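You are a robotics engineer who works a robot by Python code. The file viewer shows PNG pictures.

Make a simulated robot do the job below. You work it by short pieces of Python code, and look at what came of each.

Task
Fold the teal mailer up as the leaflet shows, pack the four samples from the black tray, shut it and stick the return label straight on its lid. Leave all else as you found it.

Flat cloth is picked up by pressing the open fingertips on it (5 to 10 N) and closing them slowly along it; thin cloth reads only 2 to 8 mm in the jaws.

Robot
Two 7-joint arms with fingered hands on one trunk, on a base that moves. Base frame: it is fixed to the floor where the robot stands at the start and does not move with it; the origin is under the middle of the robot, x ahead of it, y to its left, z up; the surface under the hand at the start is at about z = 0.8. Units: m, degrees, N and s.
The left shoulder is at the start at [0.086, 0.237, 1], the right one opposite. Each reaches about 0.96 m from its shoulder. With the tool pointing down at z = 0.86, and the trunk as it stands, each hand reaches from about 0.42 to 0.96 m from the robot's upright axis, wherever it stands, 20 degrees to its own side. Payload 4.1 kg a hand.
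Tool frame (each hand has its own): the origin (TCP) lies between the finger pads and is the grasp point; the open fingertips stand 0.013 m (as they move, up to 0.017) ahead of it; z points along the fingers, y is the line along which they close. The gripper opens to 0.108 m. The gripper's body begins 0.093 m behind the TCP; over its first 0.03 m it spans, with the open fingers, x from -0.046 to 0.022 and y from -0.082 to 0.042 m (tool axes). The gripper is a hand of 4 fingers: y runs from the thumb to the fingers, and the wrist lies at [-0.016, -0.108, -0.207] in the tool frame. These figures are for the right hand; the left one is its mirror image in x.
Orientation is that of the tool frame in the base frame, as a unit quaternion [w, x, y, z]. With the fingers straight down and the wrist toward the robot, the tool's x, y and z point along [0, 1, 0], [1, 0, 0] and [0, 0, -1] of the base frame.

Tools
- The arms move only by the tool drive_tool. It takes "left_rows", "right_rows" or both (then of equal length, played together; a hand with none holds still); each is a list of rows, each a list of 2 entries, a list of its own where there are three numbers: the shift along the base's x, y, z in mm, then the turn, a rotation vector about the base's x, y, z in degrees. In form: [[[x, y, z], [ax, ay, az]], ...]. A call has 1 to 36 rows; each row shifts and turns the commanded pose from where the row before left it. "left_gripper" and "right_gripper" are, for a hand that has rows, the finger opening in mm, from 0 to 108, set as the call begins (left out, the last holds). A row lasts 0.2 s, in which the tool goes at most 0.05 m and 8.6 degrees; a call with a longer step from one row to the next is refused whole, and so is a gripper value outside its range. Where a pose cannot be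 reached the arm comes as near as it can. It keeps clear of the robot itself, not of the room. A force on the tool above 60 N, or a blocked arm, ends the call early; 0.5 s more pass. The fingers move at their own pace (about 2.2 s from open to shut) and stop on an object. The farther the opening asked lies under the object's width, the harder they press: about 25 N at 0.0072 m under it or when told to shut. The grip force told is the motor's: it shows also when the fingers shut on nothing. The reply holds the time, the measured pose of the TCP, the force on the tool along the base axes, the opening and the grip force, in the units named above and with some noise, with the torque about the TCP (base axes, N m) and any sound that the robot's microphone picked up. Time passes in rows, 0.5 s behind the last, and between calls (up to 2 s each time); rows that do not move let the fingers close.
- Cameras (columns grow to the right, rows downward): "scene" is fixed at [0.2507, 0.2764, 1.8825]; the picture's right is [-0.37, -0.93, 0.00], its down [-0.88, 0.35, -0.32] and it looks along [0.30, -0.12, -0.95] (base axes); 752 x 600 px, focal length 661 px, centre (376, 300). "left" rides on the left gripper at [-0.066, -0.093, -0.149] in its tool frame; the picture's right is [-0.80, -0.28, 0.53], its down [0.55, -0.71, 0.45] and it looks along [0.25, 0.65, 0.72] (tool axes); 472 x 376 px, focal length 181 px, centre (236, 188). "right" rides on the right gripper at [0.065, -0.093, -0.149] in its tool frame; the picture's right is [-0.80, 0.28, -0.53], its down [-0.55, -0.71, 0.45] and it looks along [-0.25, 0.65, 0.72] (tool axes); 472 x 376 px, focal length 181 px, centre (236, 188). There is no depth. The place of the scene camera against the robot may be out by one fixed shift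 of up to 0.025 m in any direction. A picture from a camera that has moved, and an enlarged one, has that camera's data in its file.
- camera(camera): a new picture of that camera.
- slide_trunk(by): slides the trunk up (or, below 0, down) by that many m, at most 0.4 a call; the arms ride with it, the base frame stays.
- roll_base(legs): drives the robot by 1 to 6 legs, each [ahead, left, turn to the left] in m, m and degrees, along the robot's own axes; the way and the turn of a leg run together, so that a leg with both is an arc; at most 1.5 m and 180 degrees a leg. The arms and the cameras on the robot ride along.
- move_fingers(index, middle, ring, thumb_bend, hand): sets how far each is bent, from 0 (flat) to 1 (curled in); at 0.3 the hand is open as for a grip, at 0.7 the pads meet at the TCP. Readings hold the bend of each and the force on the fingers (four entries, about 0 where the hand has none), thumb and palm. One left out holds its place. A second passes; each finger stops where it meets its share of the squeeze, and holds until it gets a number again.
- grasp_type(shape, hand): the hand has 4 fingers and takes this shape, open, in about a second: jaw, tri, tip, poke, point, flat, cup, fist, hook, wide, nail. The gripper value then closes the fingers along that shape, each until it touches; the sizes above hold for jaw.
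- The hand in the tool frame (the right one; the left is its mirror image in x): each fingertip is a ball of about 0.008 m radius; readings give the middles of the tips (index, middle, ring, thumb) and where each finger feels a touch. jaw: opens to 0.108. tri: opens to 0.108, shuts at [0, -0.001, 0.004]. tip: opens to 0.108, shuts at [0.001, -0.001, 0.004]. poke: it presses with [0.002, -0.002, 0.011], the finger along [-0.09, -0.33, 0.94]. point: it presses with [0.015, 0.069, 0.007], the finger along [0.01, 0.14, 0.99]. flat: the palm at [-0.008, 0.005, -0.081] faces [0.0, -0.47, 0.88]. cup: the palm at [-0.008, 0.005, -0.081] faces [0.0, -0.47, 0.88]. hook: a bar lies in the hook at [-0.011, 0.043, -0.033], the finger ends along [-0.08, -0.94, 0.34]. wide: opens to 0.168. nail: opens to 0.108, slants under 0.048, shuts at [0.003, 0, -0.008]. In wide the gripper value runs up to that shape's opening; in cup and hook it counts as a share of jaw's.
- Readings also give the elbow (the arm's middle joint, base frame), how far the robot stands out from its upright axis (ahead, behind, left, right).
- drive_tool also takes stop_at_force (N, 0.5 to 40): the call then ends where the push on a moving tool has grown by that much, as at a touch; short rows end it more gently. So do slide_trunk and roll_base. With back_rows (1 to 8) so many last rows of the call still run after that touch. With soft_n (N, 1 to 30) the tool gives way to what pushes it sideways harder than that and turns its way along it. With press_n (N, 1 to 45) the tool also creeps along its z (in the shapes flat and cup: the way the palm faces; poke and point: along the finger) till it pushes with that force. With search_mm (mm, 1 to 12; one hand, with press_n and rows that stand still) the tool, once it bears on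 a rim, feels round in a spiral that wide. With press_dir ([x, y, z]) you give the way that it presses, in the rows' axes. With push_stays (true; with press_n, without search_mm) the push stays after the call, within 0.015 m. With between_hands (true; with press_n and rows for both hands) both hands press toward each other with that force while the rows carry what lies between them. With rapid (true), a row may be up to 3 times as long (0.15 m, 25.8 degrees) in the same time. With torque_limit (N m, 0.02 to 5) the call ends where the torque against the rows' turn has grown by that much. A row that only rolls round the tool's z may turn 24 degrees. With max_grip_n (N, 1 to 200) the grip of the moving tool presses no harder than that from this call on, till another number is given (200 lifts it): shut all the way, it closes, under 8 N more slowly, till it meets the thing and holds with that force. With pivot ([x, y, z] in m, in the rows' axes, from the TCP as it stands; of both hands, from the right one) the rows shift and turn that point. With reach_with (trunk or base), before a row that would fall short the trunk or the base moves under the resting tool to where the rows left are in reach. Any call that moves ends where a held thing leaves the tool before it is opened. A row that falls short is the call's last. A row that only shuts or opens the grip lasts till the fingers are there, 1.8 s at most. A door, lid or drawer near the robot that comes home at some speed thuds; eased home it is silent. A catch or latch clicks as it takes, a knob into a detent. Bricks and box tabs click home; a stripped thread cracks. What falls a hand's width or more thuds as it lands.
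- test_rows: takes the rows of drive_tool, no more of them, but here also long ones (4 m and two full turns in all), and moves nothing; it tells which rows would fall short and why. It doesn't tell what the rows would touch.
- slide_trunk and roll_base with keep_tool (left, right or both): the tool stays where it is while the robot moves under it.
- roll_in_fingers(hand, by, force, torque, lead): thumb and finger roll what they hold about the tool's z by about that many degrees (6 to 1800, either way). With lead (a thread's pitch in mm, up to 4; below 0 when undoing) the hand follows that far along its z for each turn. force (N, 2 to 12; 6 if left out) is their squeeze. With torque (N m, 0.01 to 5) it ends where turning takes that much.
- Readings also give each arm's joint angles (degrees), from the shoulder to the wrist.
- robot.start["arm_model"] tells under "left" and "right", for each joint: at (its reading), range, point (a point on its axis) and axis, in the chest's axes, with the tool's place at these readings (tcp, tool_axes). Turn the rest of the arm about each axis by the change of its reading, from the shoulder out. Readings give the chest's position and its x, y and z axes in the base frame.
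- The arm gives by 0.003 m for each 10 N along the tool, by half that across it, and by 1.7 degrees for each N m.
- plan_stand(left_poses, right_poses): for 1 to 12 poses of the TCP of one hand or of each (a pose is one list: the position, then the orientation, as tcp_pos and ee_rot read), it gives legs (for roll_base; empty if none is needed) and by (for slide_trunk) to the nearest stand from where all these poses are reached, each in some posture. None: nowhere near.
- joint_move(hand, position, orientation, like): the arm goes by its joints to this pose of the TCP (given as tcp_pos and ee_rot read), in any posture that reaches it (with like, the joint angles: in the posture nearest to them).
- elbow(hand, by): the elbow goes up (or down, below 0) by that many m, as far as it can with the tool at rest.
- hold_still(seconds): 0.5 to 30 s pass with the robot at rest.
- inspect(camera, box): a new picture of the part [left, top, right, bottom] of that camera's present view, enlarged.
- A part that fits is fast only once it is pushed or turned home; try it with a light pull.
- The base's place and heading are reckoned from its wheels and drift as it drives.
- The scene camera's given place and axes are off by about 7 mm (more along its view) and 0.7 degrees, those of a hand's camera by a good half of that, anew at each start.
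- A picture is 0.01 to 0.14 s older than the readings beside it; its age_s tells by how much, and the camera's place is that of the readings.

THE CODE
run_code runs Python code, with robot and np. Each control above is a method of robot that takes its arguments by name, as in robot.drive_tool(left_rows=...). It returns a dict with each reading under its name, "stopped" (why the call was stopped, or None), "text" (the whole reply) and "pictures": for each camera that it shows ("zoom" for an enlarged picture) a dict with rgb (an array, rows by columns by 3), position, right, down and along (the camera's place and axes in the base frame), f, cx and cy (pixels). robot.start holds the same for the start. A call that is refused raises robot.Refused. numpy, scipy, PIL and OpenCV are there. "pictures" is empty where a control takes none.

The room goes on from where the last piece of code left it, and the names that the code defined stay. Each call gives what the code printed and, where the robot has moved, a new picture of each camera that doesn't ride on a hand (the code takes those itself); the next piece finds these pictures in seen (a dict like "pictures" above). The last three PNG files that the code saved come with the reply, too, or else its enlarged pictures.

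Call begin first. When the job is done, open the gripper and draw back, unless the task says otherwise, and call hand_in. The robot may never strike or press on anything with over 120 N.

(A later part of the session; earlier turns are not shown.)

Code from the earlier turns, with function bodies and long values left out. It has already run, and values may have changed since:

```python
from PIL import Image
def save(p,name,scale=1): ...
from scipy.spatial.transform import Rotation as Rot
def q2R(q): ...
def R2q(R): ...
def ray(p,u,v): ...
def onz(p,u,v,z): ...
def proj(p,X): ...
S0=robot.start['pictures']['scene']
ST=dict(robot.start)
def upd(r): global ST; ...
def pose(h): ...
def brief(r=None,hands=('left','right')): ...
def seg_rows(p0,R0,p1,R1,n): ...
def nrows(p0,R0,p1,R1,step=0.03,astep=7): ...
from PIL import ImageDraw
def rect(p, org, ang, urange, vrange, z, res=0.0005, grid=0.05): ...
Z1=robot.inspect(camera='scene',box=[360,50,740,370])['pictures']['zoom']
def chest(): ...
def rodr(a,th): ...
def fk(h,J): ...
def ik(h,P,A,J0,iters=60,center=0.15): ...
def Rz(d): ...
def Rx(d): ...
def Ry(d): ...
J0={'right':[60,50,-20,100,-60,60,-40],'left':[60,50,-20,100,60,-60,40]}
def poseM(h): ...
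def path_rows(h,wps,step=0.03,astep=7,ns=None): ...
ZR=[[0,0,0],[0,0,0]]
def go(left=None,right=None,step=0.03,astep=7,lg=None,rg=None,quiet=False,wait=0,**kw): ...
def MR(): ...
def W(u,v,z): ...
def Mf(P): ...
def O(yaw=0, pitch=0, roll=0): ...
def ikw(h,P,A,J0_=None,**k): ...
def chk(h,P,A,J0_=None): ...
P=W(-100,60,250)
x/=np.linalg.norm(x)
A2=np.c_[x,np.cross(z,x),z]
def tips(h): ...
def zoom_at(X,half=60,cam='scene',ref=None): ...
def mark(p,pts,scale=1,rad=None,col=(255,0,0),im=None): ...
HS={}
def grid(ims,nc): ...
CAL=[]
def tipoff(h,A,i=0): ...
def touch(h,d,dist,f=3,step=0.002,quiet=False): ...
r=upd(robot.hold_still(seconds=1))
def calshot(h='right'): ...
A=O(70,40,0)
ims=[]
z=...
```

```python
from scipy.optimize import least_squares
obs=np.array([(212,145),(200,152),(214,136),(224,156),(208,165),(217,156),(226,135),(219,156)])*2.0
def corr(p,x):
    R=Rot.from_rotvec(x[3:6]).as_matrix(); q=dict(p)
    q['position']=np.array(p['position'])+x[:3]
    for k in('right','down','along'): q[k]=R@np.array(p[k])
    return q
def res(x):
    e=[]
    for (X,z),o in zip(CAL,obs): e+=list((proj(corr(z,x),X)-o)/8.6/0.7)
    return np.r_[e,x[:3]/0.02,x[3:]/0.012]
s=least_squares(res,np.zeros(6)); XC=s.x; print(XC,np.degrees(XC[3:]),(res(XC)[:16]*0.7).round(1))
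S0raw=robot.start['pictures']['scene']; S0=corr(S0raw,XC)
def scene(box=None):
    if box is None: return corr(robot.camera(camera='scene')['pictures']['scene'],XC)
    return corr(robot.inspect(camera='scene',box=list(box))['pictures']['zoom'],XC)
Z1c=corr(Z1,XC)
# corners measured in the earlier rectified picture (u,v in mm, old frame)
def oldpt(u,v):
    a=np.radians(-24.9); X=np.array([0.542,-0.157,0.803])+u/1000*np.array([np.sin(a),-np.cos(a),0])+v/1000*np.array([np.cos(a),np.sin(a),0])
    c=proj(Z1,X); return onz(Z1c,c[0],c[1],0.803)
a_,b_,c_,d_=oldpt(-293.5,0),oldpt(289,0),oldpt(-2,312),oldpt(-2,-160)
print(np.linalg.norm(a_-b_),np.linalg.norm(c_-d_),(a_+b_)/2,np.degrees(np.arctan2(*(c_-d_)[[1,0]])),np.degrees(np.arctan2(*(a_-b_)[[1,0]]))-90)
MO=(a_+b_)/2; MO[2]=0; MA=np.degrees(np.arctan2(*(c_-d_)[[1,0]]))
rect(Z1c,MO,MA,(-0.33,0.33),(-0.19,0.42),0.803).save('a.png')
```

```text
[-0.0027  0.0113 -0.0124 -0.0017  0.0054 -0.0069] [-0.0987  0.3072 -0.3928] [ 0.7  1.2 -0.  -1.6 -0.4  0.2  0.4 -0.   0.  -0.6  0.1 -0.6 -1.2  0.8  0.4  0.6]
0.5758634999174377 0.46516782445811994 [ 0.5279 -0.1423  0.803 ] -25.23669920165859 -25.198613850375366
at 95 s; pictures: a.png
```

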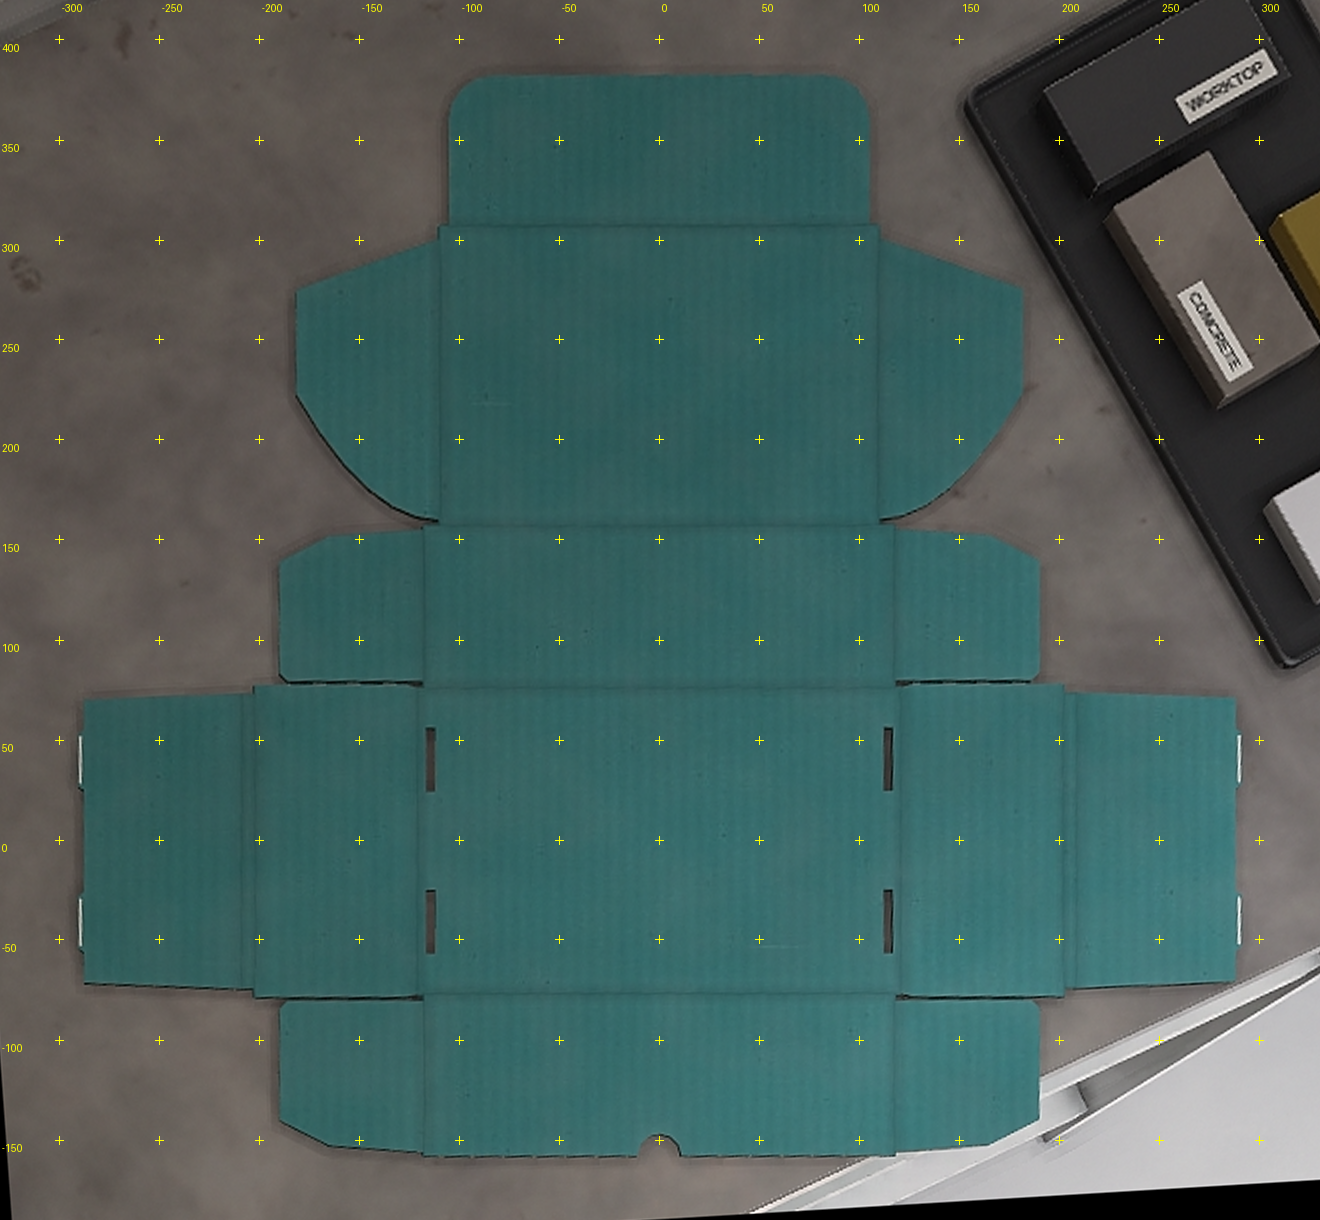

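```python
def zoom_at(X,half=60,cam='scene',ref=None):
    c=proj(ref or S0,X); b=[c[0]-half*1.253,c[1]-half,c[0]+half*1.253,c[1]+half]
    Wd,Ht=(752,600) if cam=='scene' else (472,376)
    dx=max(0,-b[0])-max(0,b[2]-Wd); dy=max(0,-b[1])-max(0,b[3]-Ht)
    b=[int(round(b[0]+dx)),int(round(b[1]+dy)),int(round(b[2]+dx)),int(round(b[3]+dy))]
    z=robot.inspect(camera=cam,box=b)['pictures']['zoom']
    return corr(z,XC) if cam=='scene' else z
def hzoom(h,X,half=60):
    return zoom_at(X,half,cam=h,ref=robot.camera(camera=h)['pictures'][h])
def brief(r=None,hands=('left','right')):
    r=r or ST
    if r.get('stopped'): print('STOPPED:',r['stopped'][:110])
    for h in hands:
        F=ST.get(h+'_mean force') if (h+'_mean force') in r else ST[h+'_contact_force']
        print(h[0].upper(),'tcp',Mf(ST[h+'_tcp_pos']).round(1),'F',(MR().T@np.array(F)).round(1),'op',ST[h+'_opening'],'g',ST[h+'_gripper_force'],'ff',ST[h+'_finger forces'],'J',np.round(ST[h+'_joint angles']).astype(int).tolist(),'el',np.round(ST[h+'_elbow'],2))
    extra=[l for l in r.get('text','').split('\n') if not l.startswith(('left_','right_','time','trunk travel','robot x','stands out','chest','at ','left joints','right joints','stopped in'))]
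    if extra: print('   >>',' | '.join(extra))
def mtips(h): return np.array([Mf(x) for x in tips(h)]).round(1)
print(Mf(ST['chest position']),Mf(S0['position']))
for yaw in(-90,-60,-30): chk('left',W(-160,10,15),O(yaw,0,0),J0['left'])
for yaw in(0,30): chk('right',W(20,-140,5),O(yaw,10,0),J0['right'])
for yaw in(0,30): chk('right',W(20,-140,5),O(yaw,10,-20),J0['right'])
z,p,A_,ft=HS[('nail',40)]
Image.fromarray(z['rgb'][60:420,180:480]).resize((900,1080),Image.LANCZOS).save('a.png')
```

```text
[  82.292  -564.7217  339.    ] [-269.6929 -436.5592 1070.0591]
left J [ 48  58 -48 103 101 -69 -49] err 0.0000 margin 41 elbow [0.47 0.38 1.04] wrist [-274.   26.  223.]
left J [ 41  62 -47 116  77 -56  -9] err 0.0000 margin 28 elbow [0.45 0.42 1.02] wrist [-267.  -33.  223.]
left J [ 38  62 -52 124  46 -59  36] err 0.0000 margin 20 elbow [0.44 0.42 1.01] wrist [-231.  -80.  223.]
right J [ 113    5 -114  120 -127   81  -27] err 0.0000 margin 24 elbow [ 0.35 -0.22  1.26] wrist [  36. -288.  190.]
right J [  92   27 -101  131 -153   79  -67] err 0.0000 margin 11 elbow [ 0.32 -0.4   1.18] wrist [ 108. -260.  190.]
right J [ 115   -2 -113  108 -111   84  -48] err 0.0000 margin 21 elbow [ 0.35 -0.17  1.26] wrist [ -28. -288.  184.]
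right J [ 113    5 -114  123 -137   82  -57] err 0.0000 margin 21 elbow [ 0.35 -0.22  1.26] wrist [  52. -292.  184.]
at 95 s; pictures: a.png
```

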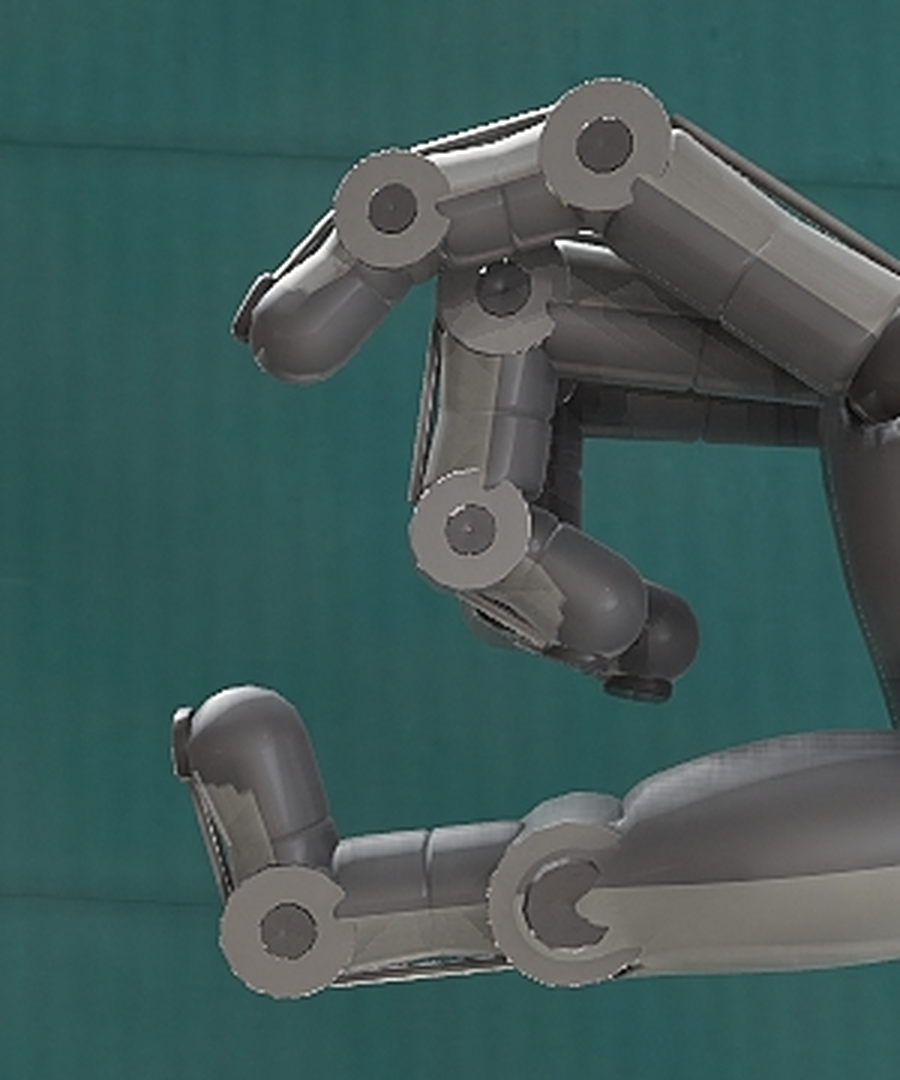

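```python
go(right=(W(80,-130,120),O(20,10,0)))
upd(robot.grasp_type(shape='nail',hand='right'))
go(left=(W(-230,-20,280),O(-45,0,0)))
go(left=(W(-160,10,220),O(-75,0,0)))
go(left=(W(-160,10,60),O(-75,0,0)),right=(W(40,-150,60),O(0,10,0)),rg=44)
print(mtips('left'),mtips('right'))
```

```text
R tcp [  79.8 -130.4  119.9] F [0.3 1.2 1.1] op 0.0 g 0.1 ff [0.1, 0.1, 0.0, 0.0, 0.0, 0.0] J [60, 36, -50, 142, -145, 108, -106] el [ 0.23 -0.49  1.02]
L tcp [-228.7  -19.9  278.6] F [ 0.1 -0.4  0. ] op 0.1049 g 0.0 ff [0.0, 0.0, 0.0, 0.0, 0.0, 0.0] J [-43, 134, 51, 115, 128, -38, -10] el [0.36 0.43 1.37]
L tcp [-160.9    9.6  221.6] F [-0.8 -0.   0.6] op 0.1049 g 0.1 ff [0.0, 0.1, 0.1, 0.1, 0.0, 0.0] J [-65, 146, 71, 100, 145, -47, -48] el [0.43 0.35 1.33]
L tcp [-161.4    6.7  200.1] F [-0.1 -0.7 -0.3] op 0.1049 g 0.2 ff [0.0, 0.0, 0.0, 0.0, 0.0, 0.1] J [-66, 146, 69, 101, 144, -44, -49] el [0.43 0.36 1.33]
R tcp [  65.1 -137.3   99.3] F [-0.5 -0.2  0.4] op 0.0484 g 2.3 ff [0.0, 0.1, 0.1, 0.0, 0.0, 0.0] J [62, 31, -57, 140, -149, 115, -97] el [ 0.25 -0.45  1.02]
   >> left hand out of reach, approached as far as the arm can: row 1 (row 1: joint 1, 2 at its end (1 is at the shoulder); short by 0.006 m and 0.0 degrees)
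[[-100.5   15.   195.4]
 [-104.6   32.9  195.7]
 [-108.6   49.2  199.6]
 [-223.6   -1.4  198. ]] [[  57.4 -109.3  112.8]
 [  78.5 -146.8  149.1]
 [  95.3 -148.8  156.7]
 [  74.9 -169.8  102.7]]
at 104 s; pictures: scene
```

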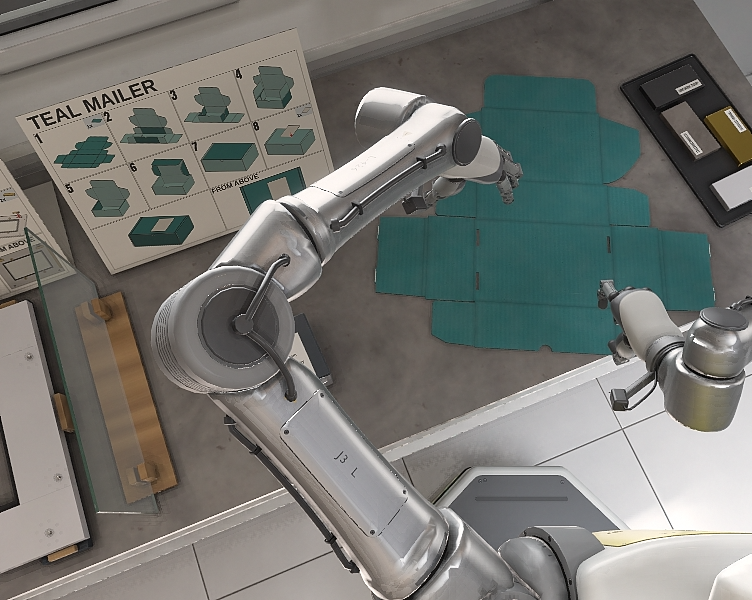

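```python
def ik_elbow(h,P,A,J0_,ez=None,**k):
    return ikw(h,P,A,J0_,**k)
def simjm(h,J1,n=8):
    c,C=chest(); Ja=np.array(ST[h+'_joint angles'])
    for t in np.linspace(0,1,n+1):
        p,a,pts,_=fk(h,Ja+(np.array(J1)-Ja)*t); print('%.2f'%t,'tcp',(c+C@p).round(2),'elbow',(c+C@pts[3]).round(2),'wrist',(c+C@pts[5]).round(2))
P=W(-200,0,270); A=O(-60,0,0)
J,err,mg,pts=ikw('left',P,A,[85,70,-80,110,100,-50,-10],center=0); print(J,err,mg,pts[3])
simjm('left',J)
```

```text
[ 88.9984  84.7088 -72.3496 116.4097 116.9049 -55.6748 -14.4168] 2.2436473703076265e-16 27.59026894009098 [0.435  0.4424 1.2675]
0.00 tcp [ 0.6 -0.   1. ] elbow [0.43 0.35 1.33] wrist [0.63 0.1  1.21]
0.12 tcp [0.64 0.09 1.07] elbow [0.38 0.4  1.37] wrist [0.63 0.19 1.28]
0.25 tcp [0.66 0.18 1.11] elbow [0.33 0.45 1.38] wrist [0.61 0.27 1.33]
0.38 tcp [0.66 0.24 1.13] elbow [0.29 0.5  1.35] wrist [0.6  0.34 1.33]
0.50 tcp [0.66 0.27 1.11] elbow [0.29 0.53 1.31] wrist [0.59 0.38 1.31]
0.62 tcp [0.66 0.24 1.09] elbow [0.31 0.54 1.26] wrist [0.61 0.37 1.28]
0.75 tcp [0.65 0.18 1.07] elbow [0.35 0.53 1.24] wrist [0.62 0.32 1.26]
0.88 tcp [0.64 0.11 1.06] elbow [0.4  0.49 1.24] wrist [0.63 0.24 1.26]
1.00 tcp [0.61 0.04 1.07] elbow [0.43 0.44 1.27] wrist [0.62 0.15 1.28]
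at 104 s; pictures: none, as the robot has not moved
```

```python
def jm(h,P,A,J):
    r=upd(robot.joint_move(hand=h,position=list(map(float,P)),orientation=R2q(Rot.from_matrix(A)),like=list(map(float,J)))); brief(r,(h,)); return r
jm('left',P,A,J)
go(left=(W(-160,10,150),O(-75,0,0)))
go(left=(W(-160,10,50),O(-75,0,0)))
print(mtips('left'))
```

```text
L tcp [-200.1    1.   270.1] F [0.7 0.6 0.3] op 0.1049 g 0.0 ff [0.1, 0.0, 0.0, 0.1, 0.1, 0.1] J [86, 84, -68, 117, 116, -57, -13] el [0.44 0.44 1.26]
L tcp [-160.     9.1  151.4] F [ 0.6 -0.1 -0.6] op 0.1049 g 0.1 ff [0.0, 0.0, 0.1, 0.1, 0.1, 0.0] J [76, 74, -71, 115, 112, -51, -28] el [0.48 0.41 1.2 ]
L tcp [-159.1   10.5   49.3] F [ 0.3 -0.7 -0.3] op 0.1049 g 0.1 ff [0.0, 0.1, 0.0, 0.0, 0.1, 0.1] J [69, 70, -77, 114, 104, -43, -29] el [0.49 0.4  1.15]
[[ -98.1   18.8   44.6]
 [-102.3   36.7   45. ]
 [-106.3   52.9   49. ]
 [-221.2    2.3   47.2]]
at 112 s; pictures: scene
```

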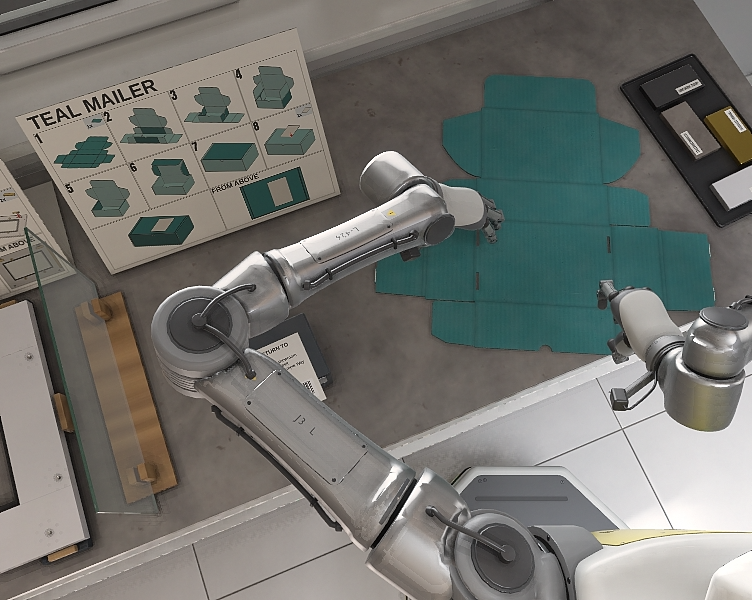

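```python
r=upd(robot.roll_base(legs=[[-0.07,0,0]])); print(r['robot x, y, heading'])
go(left=(W(-160,10,40),O(-75,0,0)),right=(W(30,-150,50),O(0,10,0)),rg=44)
print(mtips('left'),mtips('right'))
z=zoom_at(tips('left')[0],30); i1=mark(z,tips('left'),rad=0.0075)
z=zoom_at(tips('right')[0],30); i2=mark(z,tips('right'),rad=0.0075)
grid([i1,i2],2).save('a.png')
save(robot.camera(camera='right')['pictures']['right'],'b.png',2)
```

```text
[-0.0839, 0.0544, -21.9]
L tcp [-158.3    9.2   38.8] F [-0.7  0.6 -0.2] op 0.1049 g 0.0 ff [0.0, 0.0, 0.1, 0.0, 0.0, 0.0] J [70, 61, -74, 96, 110, -48, -40] el [0.44 0.37 1.13]
R tcp [  32.1 -147.4   50.5] F [ 0.2  0.7 -0.3] op 0.0441 g 0.0 ff [0.1, 0.1, 0.0, 0.0, 0.1, 0.0] J [73, 26, -73, 122, -150, 108, -79] el [ 0.23 -0.39  1.06]
[[ -97.3   17.4   34.3]
 [-101.4   35.2   34.6]
 [-105.4   51.6   38.5]
 [-220.4    1.2   36.4]] [[  30.8 -118.9   62.6]
 [  42.7 -160.   100.3]
 [  58.6 -164.5  106.9]
 [  33.7 -179.2   53.5]]
at 115 s; pictures: scene, a.png, b.png
```

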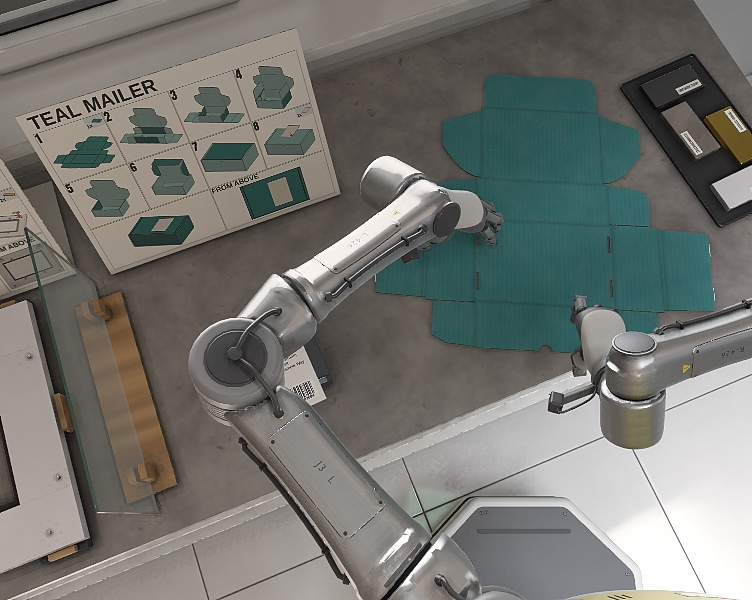

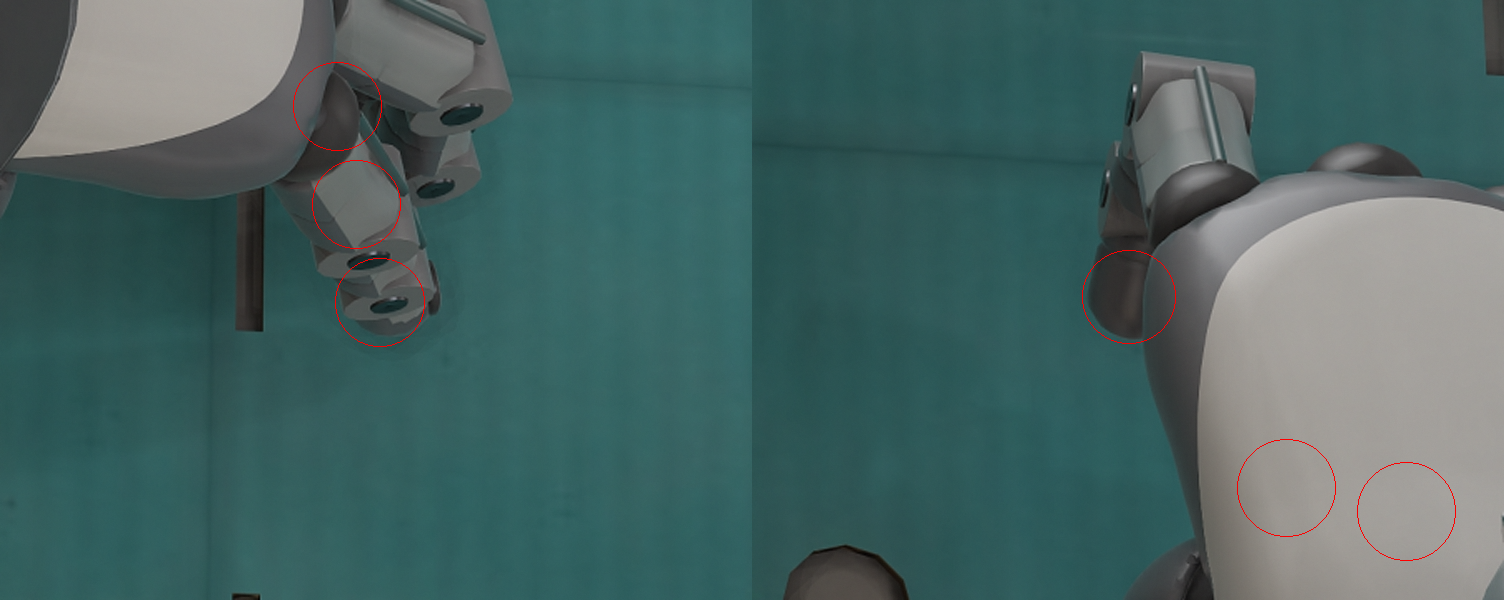

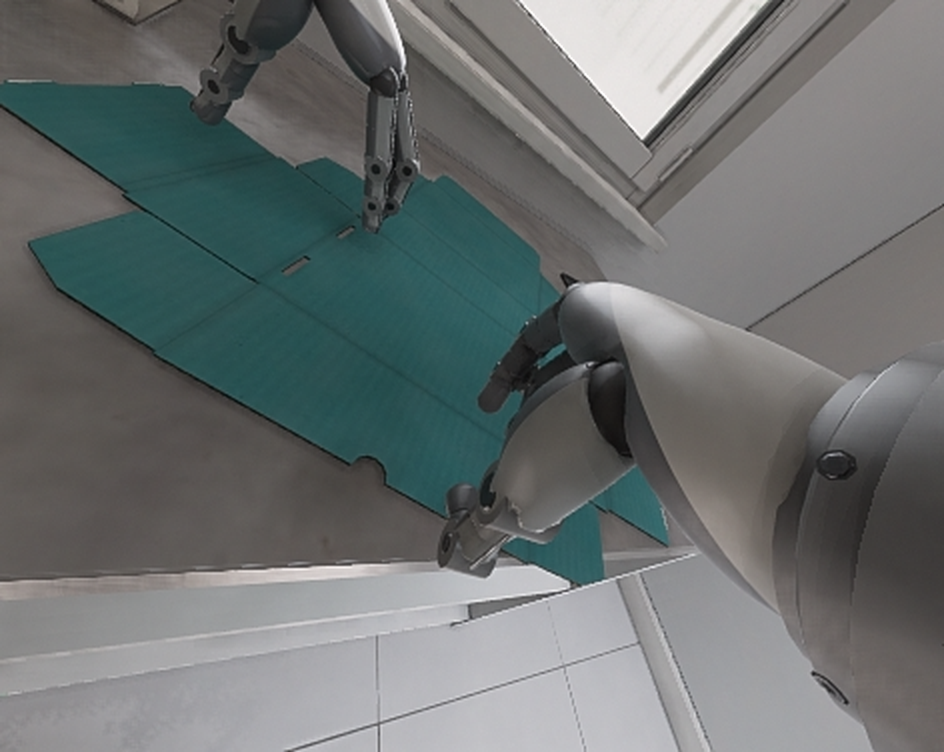

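```python
def tipgo(h,i,uvz,A=None):
    A=poseM(h)[1] if A is None else A
    return (W(*uvz)-A@np.array(ST[h+'_fingertips'][i]),A)
def press(h,n=8,rows=6,**k):
    r=upd(robot.drive_tool(**{h+'_rows':[ZR]*rows},press_n=n,push_stays=True,press_dir=[0,0,-1],**k)); brief(r,(h,)); return r
go(left=(W(-160,5,22),O(-75,-1,0)))
touch('left',[0,0,-1],0.02,f=3)
press('left',8); print(mtips('left'))
go(right=tipgo('right',3,(-25,-174,22),O(0,8,0)))
touch('right',[0,0,-1],0.02,f=2.5,step=0.001); print(mtips('right'),ST.get('right_touch'))
r=upd(robot.hold_still(seconds=1)); brief(r);print(mtips('right'),ST.get('right_touch'))
save(hzoom('right',tips('right')[3],50),'a.png',2)
save(hzoom('left',tips('right')[3],35),'b.png',2)
```

```text
L tcp [-159.1    6.1   22.1] F [-0.1  0.  -0.1] op 0.1049 g 0.0 ff [0.0, 0.1, 0.0, 0.0, 0.0, 0.1] J [69, 60, -75, 96, 108, -48, -39] el [0.44 0.37 1.13]
STOPPED: stopped in row 5 (left hand): the force on the tool changed by as much as was asked; the commanded pose now li
L tcp [-161.     6.7   16.2] F [-0.3  0.8  0.7] op 0.1046 g 0.0 ff [0.1, 0.9, 0.1, 0.0, 0.0, 0.0] J [68, 60, -75, 96, 108, -48, -40] el [0.44 0.37 1.13]
L tcp [-159.9    6.    16.3] F [-0.7  0.3  6.4] op 0.1049 g 0.2 ff [0.0, 7.7, 0.1, 0.0, 0.0, 0.0] J [68, 60, -75, 96, 108, -47, -40] el [0.45 0.37 1.12]
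[[ -98.9   14.2   11.3]
 [-103.6   31.5   12.3]
 [-107.    48.4   15.6]
 [-220.7   -2.6   14.3]]
R tcp [ -27.  -142.8   18.3] F [-0.1  0.6 -0.1] op 0.0441 g 0.1 ff [0.0, 0.0, 0.0, 0.0, 0.0, 0.0] J [80, 18, -82, 110, -145, 100, -71] el [ 0.27 -0.34  1.09]
STOPPED: stopped in row 16 (right hand): the force on the tool changed by as much as was asked; the commanded pose now 
R tcp [ -26.8 -142.8    4.7] F [ 0.3  0.1 -0.1] op 0.0442 g 0.2 ff [0.0, 0.1, 0.0, 0.0, 0.3, 0.1] J [84, 17, -88, 108, -142, 95, -66] el [ 0.27 -0.33  1.12]
[[ -28.  -113.8   15.8]
 [ -15.9 -153.7   54.8]
 [   0.  -158.    61.6]
 [ -26.3 -174.4    9.8]] [[0.0023, -0.001, 0.0104], None, None, None]
L tcp [-160.     5.9   16.3] F [-0.8 -1.4  8.2] op 0.1045 g 0.1 ff [0.1, 8.2, 0.1, 0.0, 0.0, 0.0] J [67, 60, -75, 96, 108, -47, -40] el [0.44 0.37 1.12]
R tcp [ -26.8 -142.8    4.7] F [0.  0.  0.1] op 0.0442 g 0.1 ff [0.1, 0.1, 0.0, 0.1, 0.2, 0.0] J [84, 17, -88, 108, -142, 95, -66] el [ 0.27 -0.33  1.12]
[[ -28.  -113.8   15.8]
 [ -15.9 -153.7   54.8]
 [   0.  -158.    61.6]
 [ -26.3 -174.4    9.8]] [[0.0023, -0.001, 0.0104], None, None, None]
at 124 s; pictures: scene, a.png, b.png
```

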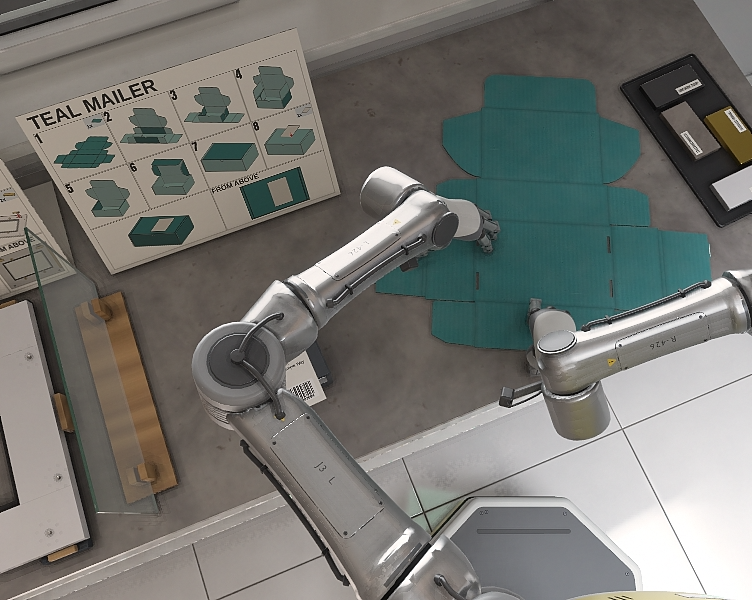

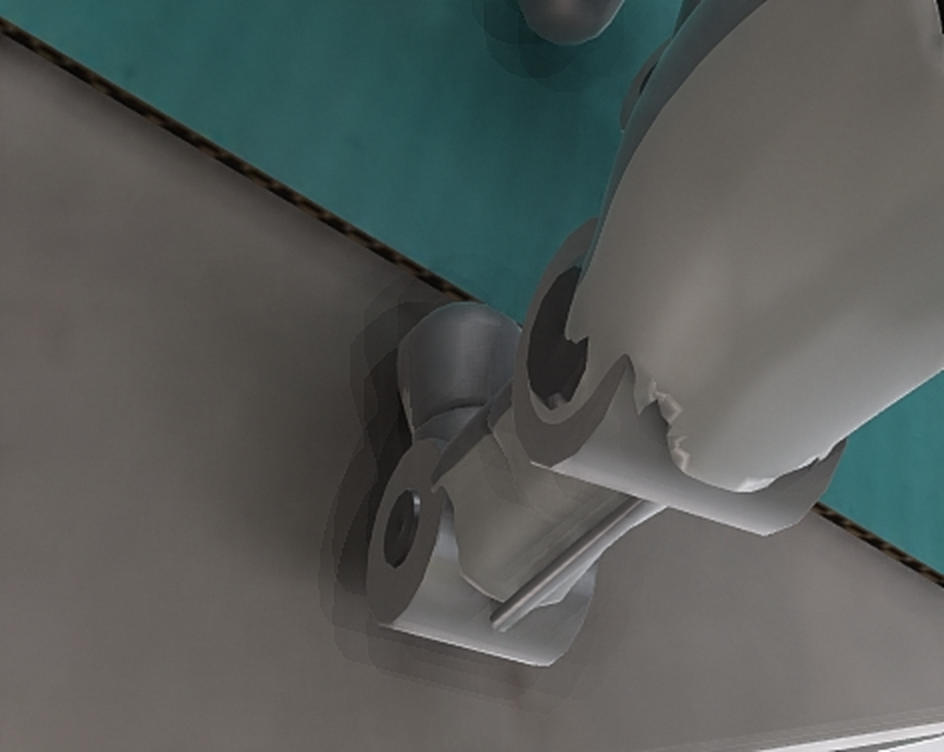

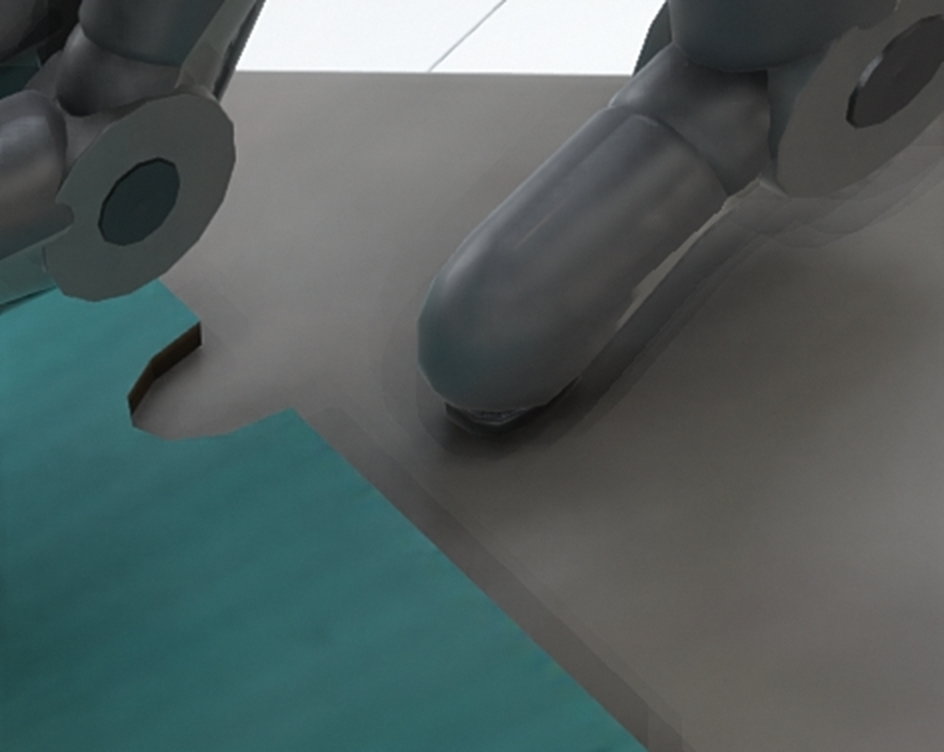

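```python
go(left=(W(-160,6,19),O(-75,1.2,0)))
press('left',10); print(mtips('left'))
def mrow(d,rot=(0,0,0)): return [(MR()@np.array(d,float)).tolist(),(MR()@np.array(rot,float)).tolist()]
for k in range(4):
    r=upd(robot.drive_tool(right_rows=[mrow([0,1,0])]*(8 if k==0 else 3)+[ZR]*2,press_n=2,press_dir=[0,0,-1])); brief(r); print(mtips('right')[3])
save(hzoom('left',tips('right')[3],35),'b.png',2)
save(hzoom('right',tips('right')[3],50),'a.png',2)
```

```text
L tcp [-160.5    6.4   14.7] F [-0.6  0.5 -0.2] op 0.1045 g 0.1 ff [0.1, 0.5, 0.1, 0.0, 0.0, 0.0] J [67, 60, -74, 96, 108, -47, -41] el [0.44 0.38 1.12]
L tcp [-160.1    7.2   14.4] F [-1.5 -0.9  8.3] op 0.1023 g 0.0 ff [0.0, 10.4, 0.0, 0.0, 0.5, 0.0] J [66, 60, -74, 95, 109, -46, -42] el [0.44 0.38 1.12]
[[ -99.    15.5   11.2]
 [-103.4   31.6   12.4]
 [-107.2   49.6   15.7]
 [-221.1   -1.6   11. ]]
L tcp [-160.6    5.8   15.4] F [-3.8 -2.1 10.2] op 0.1034 g 0.0 ff [0.0, 9.9, 0.0, 0.0, 0.4, 0.0] J [66, 60, -74, 95, 109, -46, -42] el [0.44 0.38 1.12]
R tcp [ -27.4 -135.1    4.1] F [ 0.2 -0.2  1.5] op 0.0436 g 0.0 ff [0.0, 0.0, 0.0, 0.0, 1.6, 0.0] J [84, 18, -88, 107, -142, 94, -67] el [ 0.27 -0.33  1.12]
[ -25.8 -166.6    8.9]
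L tcp [-161.     6.    15.3] F [-3.5 -1.3  9.6] op 0.103 g 0.1 ff [0.0, 8.9, 0.0, 0.0, 1.9, 0.0] J [66, 60, -74, 95, 109, -46, -42] el [0.44 0.37 1.12]
R tcp [ -27.8 -131.8    5. ] F [-0.5 -1.7  2.6] op 0.0462 g 0.1 ff [0.0, 0.0, 0.0, 0.1, 4.1, 0.1] J [84, 18, -88, 106, -142, 94, -67] el [ 0.27 -0.33  1.12]
[ -26.2 -162.9    8.9]
L tcp [-161.1    7.2   14. ] F [-2.1 -0.5  9.4] op 0.102 g 0.0 ff [0.0, 7.9, 0.0, 0.1, 2.1, 0.1] J [66, 60, -74, 95, 108, -47, -42] el [0.44 0.38 1.12]
R tcp [ -26.4 -129.6    4.5] F [ 0.8 -4.4  2.4] op 0.046 g 0.0 ff [0.0, 0.0, 0.0, 0.0, 5.3, 0.0] J [84, 18, -88, 106, -142, 93, -67] el [ 0.27 -0.33  1.12]
[ -24.8 -160.7    8.4]
L tcp [-160.2    7.9   13.7] F [-1.3  2.1  9.2] op 0.102 g 0.1 ff [0.0, 6.7, 0.1, 0.0, 2.0, 0.1] J [66, 60, -74, 95, 108, -46, -42] el [0.44 0.38 1.12]
R tcp [ -26.2 -127.4    5.2] F [ 3.  -6.5  1.5] op 0.0444 g 0.0 ff [0.0, 0.1, 0.0, 0.0, 7.3, 0.1] J [84, 18, -88, 106, -141, 93, -68] el [ 0.27 -0.33  1.12]
[ -25.4 -159.4   10.6]
at 133 s; pictures: scene, b.png, a.png
```

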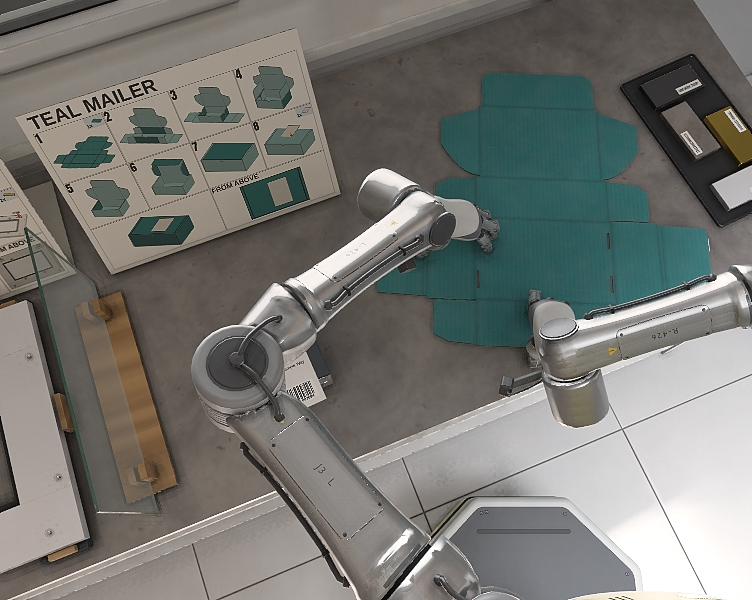

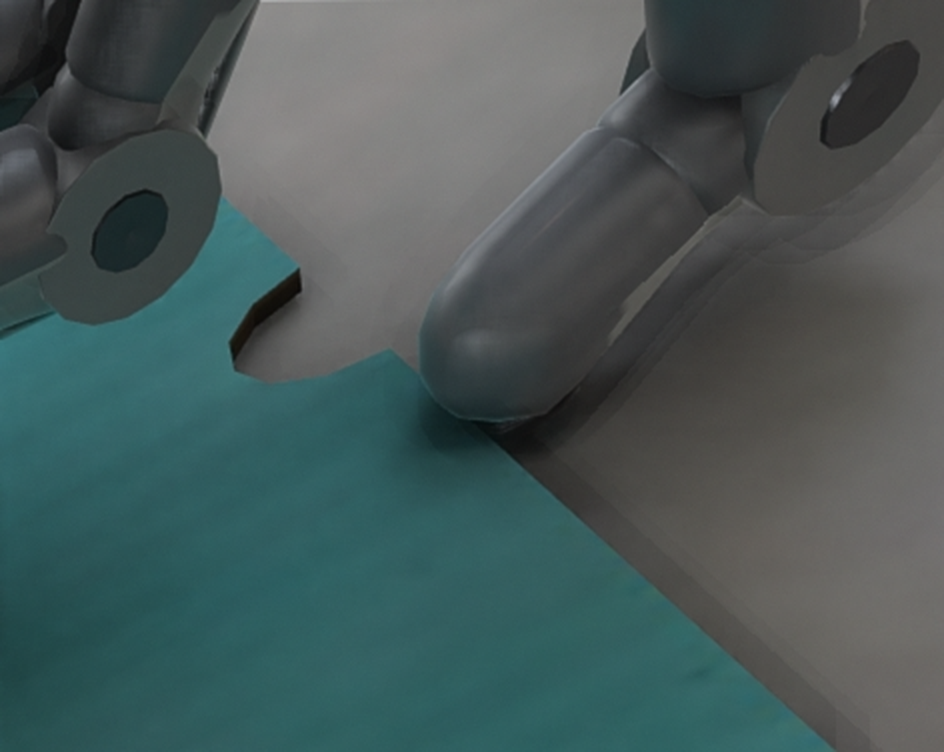

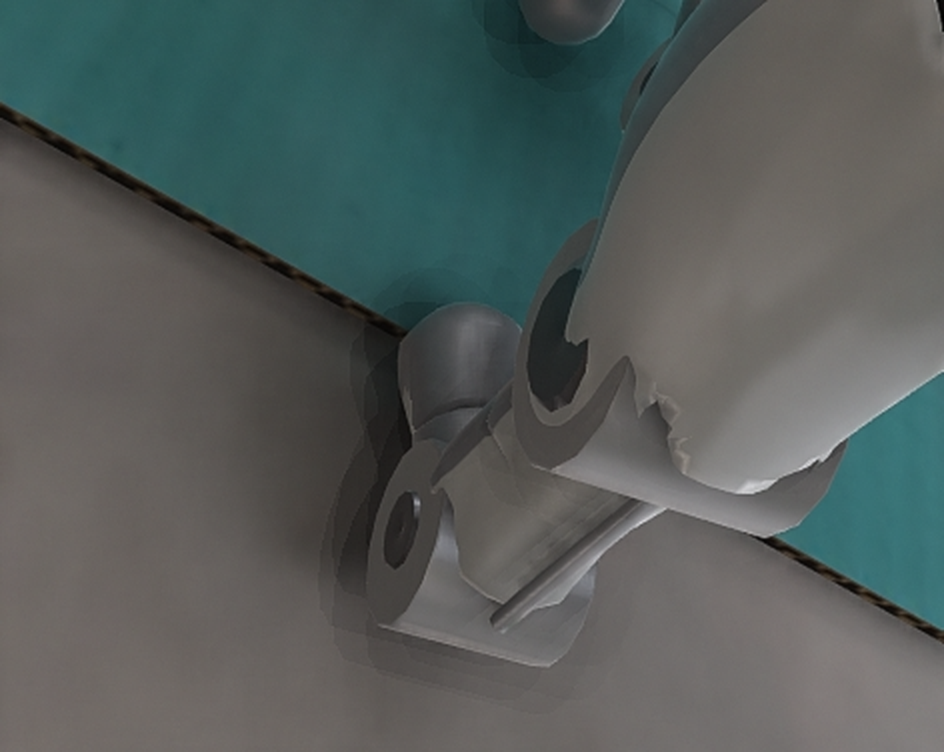

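```python
ev=(MR()@[0,1,0]).tolist()
r=upd(robot.drive_tool(right_rows=[mrow([0,0,1.5])]*10+[ZR]*2,press_n=4,press_dir=ev)); brief(r); print(mtips('right')[3])
save(hzoom('left',tips('right')[3],35),'b.png',2)
save(hzoom('right',tips('right')[3],50),'a.png',2)
```

```text
L tcp [-159.8    8.    14.5] F [-0.2  2.1 10.1] op 0.1026 g 0.1 ff [0.0, 9.4, 0.1, 0.1, 1.3, 0.0] J [66, 60, -74, 95, 108, -46, -42] el [0.44 0.37 1.12]
R tcp [ -27.7 -124.1   19.7] F [-0.3  0.2  0.2] op 0.0445 g 0.0 ff [0.0, 0.0, 0.1, 0.0, 0.0, 0.1] J [86, 19, -87, 106, -140, 93, -68] el [ 0.27 -0.33  1.13]
[ -27.5 -155.6   24.6]
at 136 s; pictures: scene, b.png, a.png
```

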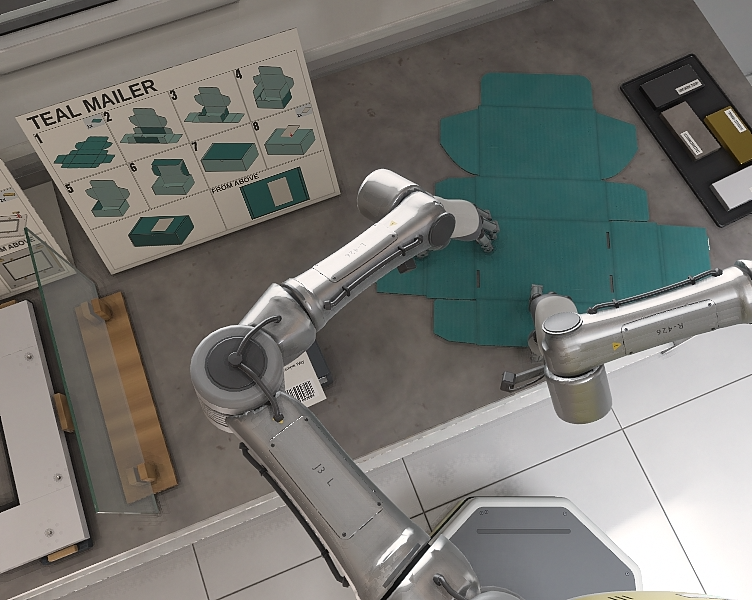

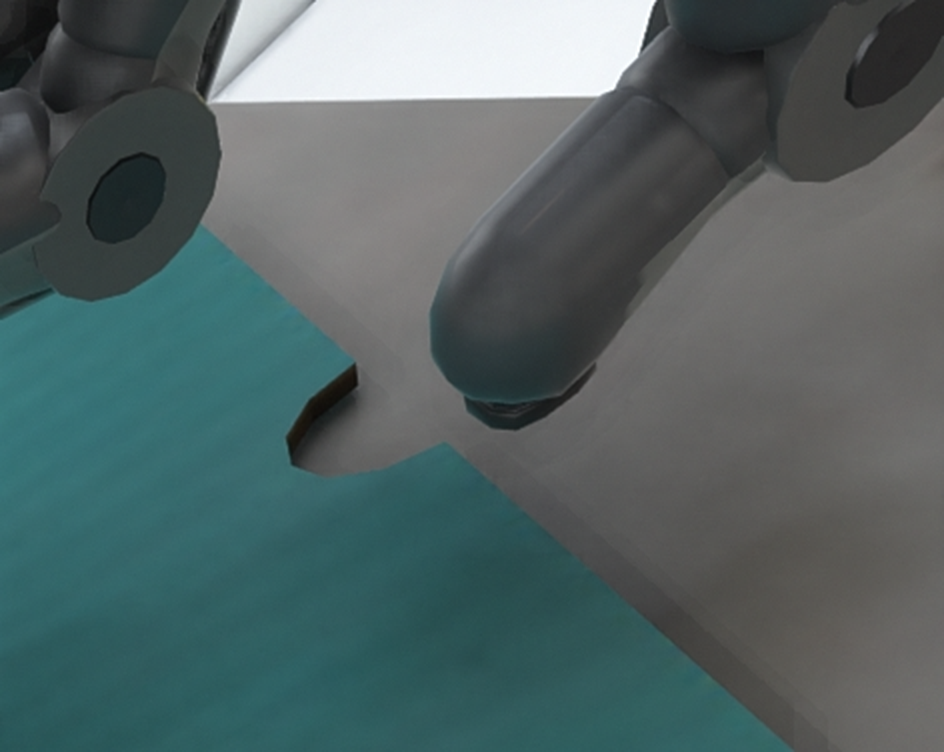

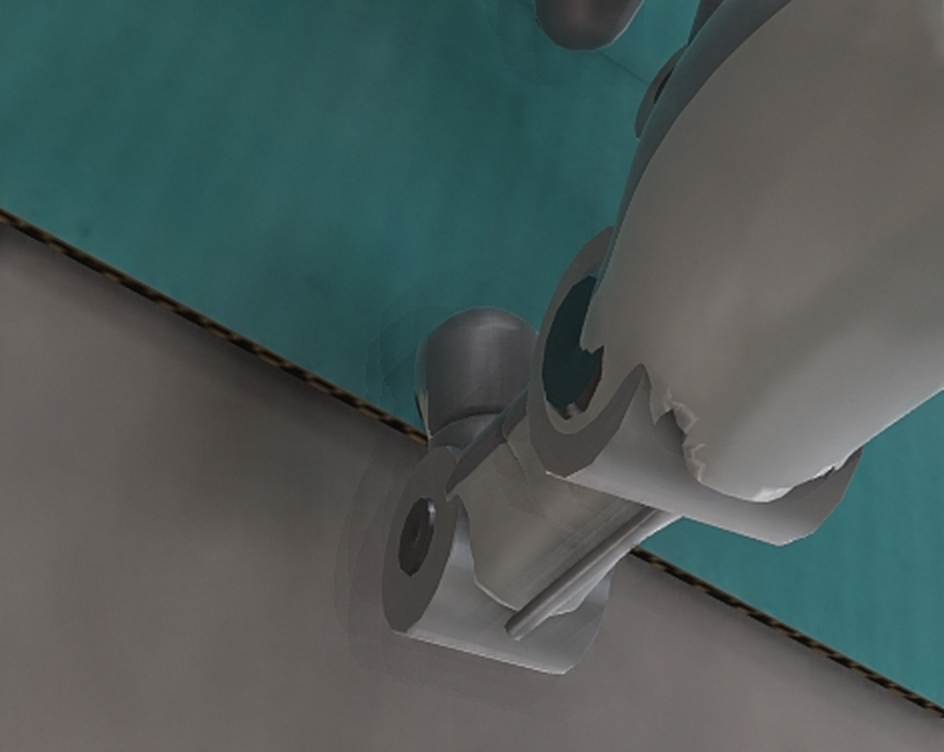

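```python
go(right=tipgo('right',3,(-80,-172,20),O(0,4,0)),quiet=True)
press('left',14)
touch('right',[0,0,-1],0.02,f=2.5,step=0.001)
r=upd(robot.drive_tool(right_rows=[mrow([0,1,0])]*8+[ZR]*2,press_n=2,press_dir=[0,0,-1])); brief(r,('right',)); print(mtips('right')[3])
r=upd(robot.drive_tool(right_rows=[ZR]*6,press_n=6,press_dir=ev,push_stays=True)); brief(r); print(mtips('right')[3])
ims=[]
def snapR(i=3,half=45,h='right'):
    z=hzoom(h,tips(h)[i],half); return Image.fromarray(z['rgb'])
ims.append(snapR())
for k in range(5):
    r=upd(robot.drive_tool(right_rows=[mrow([0,0,1])]*3+[ZR]*2,press_n=6,press_dir=ev,push_stays=True)); brief(r,('right',)); print(mtips('right')[3]); ims.append(snapR())
    if ST['right_finger forces'][4]<1: break
grid(ims,3).save('a.png')
```

```text
L tcp [-160.1    7.5   14.4] F [-0.8  0.1 13.2] op 0.0998 g 0.1 ff [0.0, 11.4, 0.1, 0.0, 3.2, 0.0] J [66, 60, -74, 95, 109, -46, -42] el [0.44 0.38 1.12]
STOPPED: stopped in row 13 (right hand): the force on the tool changed by as much as was asked; the commanded pose now 
R tcp [ -79.9 -140.7    1.9] F [-0.7 -0.7  0.8] op 0.0444 g 0.2 ff [0.7, 0.1, 0.0, 0.1, 0.1, 0.0] J [85, 11, -86, 97, -137, 92, -70] el [ 0.28 -0.29  1.11]
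R tcp [ -79.  -133.2    2.8] F [ 0.1 -0.7  1.6] op 0.0452 g 0.0 ff [0.0, 0.1, 0.0, 0.0, 1.1, 0.0] J [85, 12, -86, 96, -137, 91, -71] el [ 0.28 -0.29  1.12]
[ -78.9 -164.4    9.9]
L tcp [-160.5    6.7   14.8] F [-1.3  0.4 13.4] op 0.0999 g 0.0 ff [0.1, 9.8, 0.1, 0.1, 3.2, 0.0] J [66, 60, -74, 95, 108, -46, -42] el [0.44 0.38 1.12]
R tcp [ -80.6 -126.2    1.6] F [-0.2 -1.3  2.1] op 0.0464 g 0.2 ff [0.0, 0.0, 0.0, 0.0, 5.3, 0.1] J [85, 12, -86, 95, -137, 90, -72] el [ 0.28 -0.29  1.12]
[ -78.4 -159.     7.3]
R tcp [ -79.4 -126.     4.2] F [ 1.6 -6.5 -1. ] op 0.045 g 0.0 ff [0.0, 0.0, 0.0, 0.0, 7.0, 0.1] J [86, 12, -86, 95, -137, 90, -72] el [ 0.28 -0.29  1.12]
[ -77.4 -157.4   10.9]
R tcp [ -79.6 -128.4    6.2] F [ 2.1 -6.3 -1.1] op 0.0439 g 0.0 ff [0.0, 0.0, 0.0, 0.1, 6.5, 0.0] J [86, 12, -86, 96, -136, 90, -72] el [ 0.28 -0.29  1.12]
[ -79.5 -158.3   13.6]
R tcp [ -78.9 -126.2   11.7] F [ 0.3 -4.8 -1.1] op 0.0449 g 0.1 ff [0.1, 0.0, 0.0, 0.0, 5.5, 0.0] J [86, 12, -85, 96, -136, 90, -72] el [ 0.28 -0.29  1.12]
[ -78.4 -157.5   18.5]
R tcp [ -79.3 -125.2   13.3] F [ 0.4 -5.6 -1.2] op 0.0451 g 0.0 ff [0.0, 0.0, 0.0, 0.1, 6.2, 0.0] J [86, 12, -85, 96, -136, 90, -72] el [ 0.28 -0.29  1.12]
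[ -77.7 -156.7   20. ]
R tcp [ -79.7 -125.9   15.4] F [ 2.1 -6.1 -0.8] op 0.0444 g 0.1 ff [0.0, 0.0, 0.1, 0.0, 5.9, 0.0] J [87, 12, -85, 96, -136, 90, -72] el [ 0.28 -0.29  1.13]
[ -78.3 -156.2   22.8]
at 158 s; pictures: scene, a.png
```

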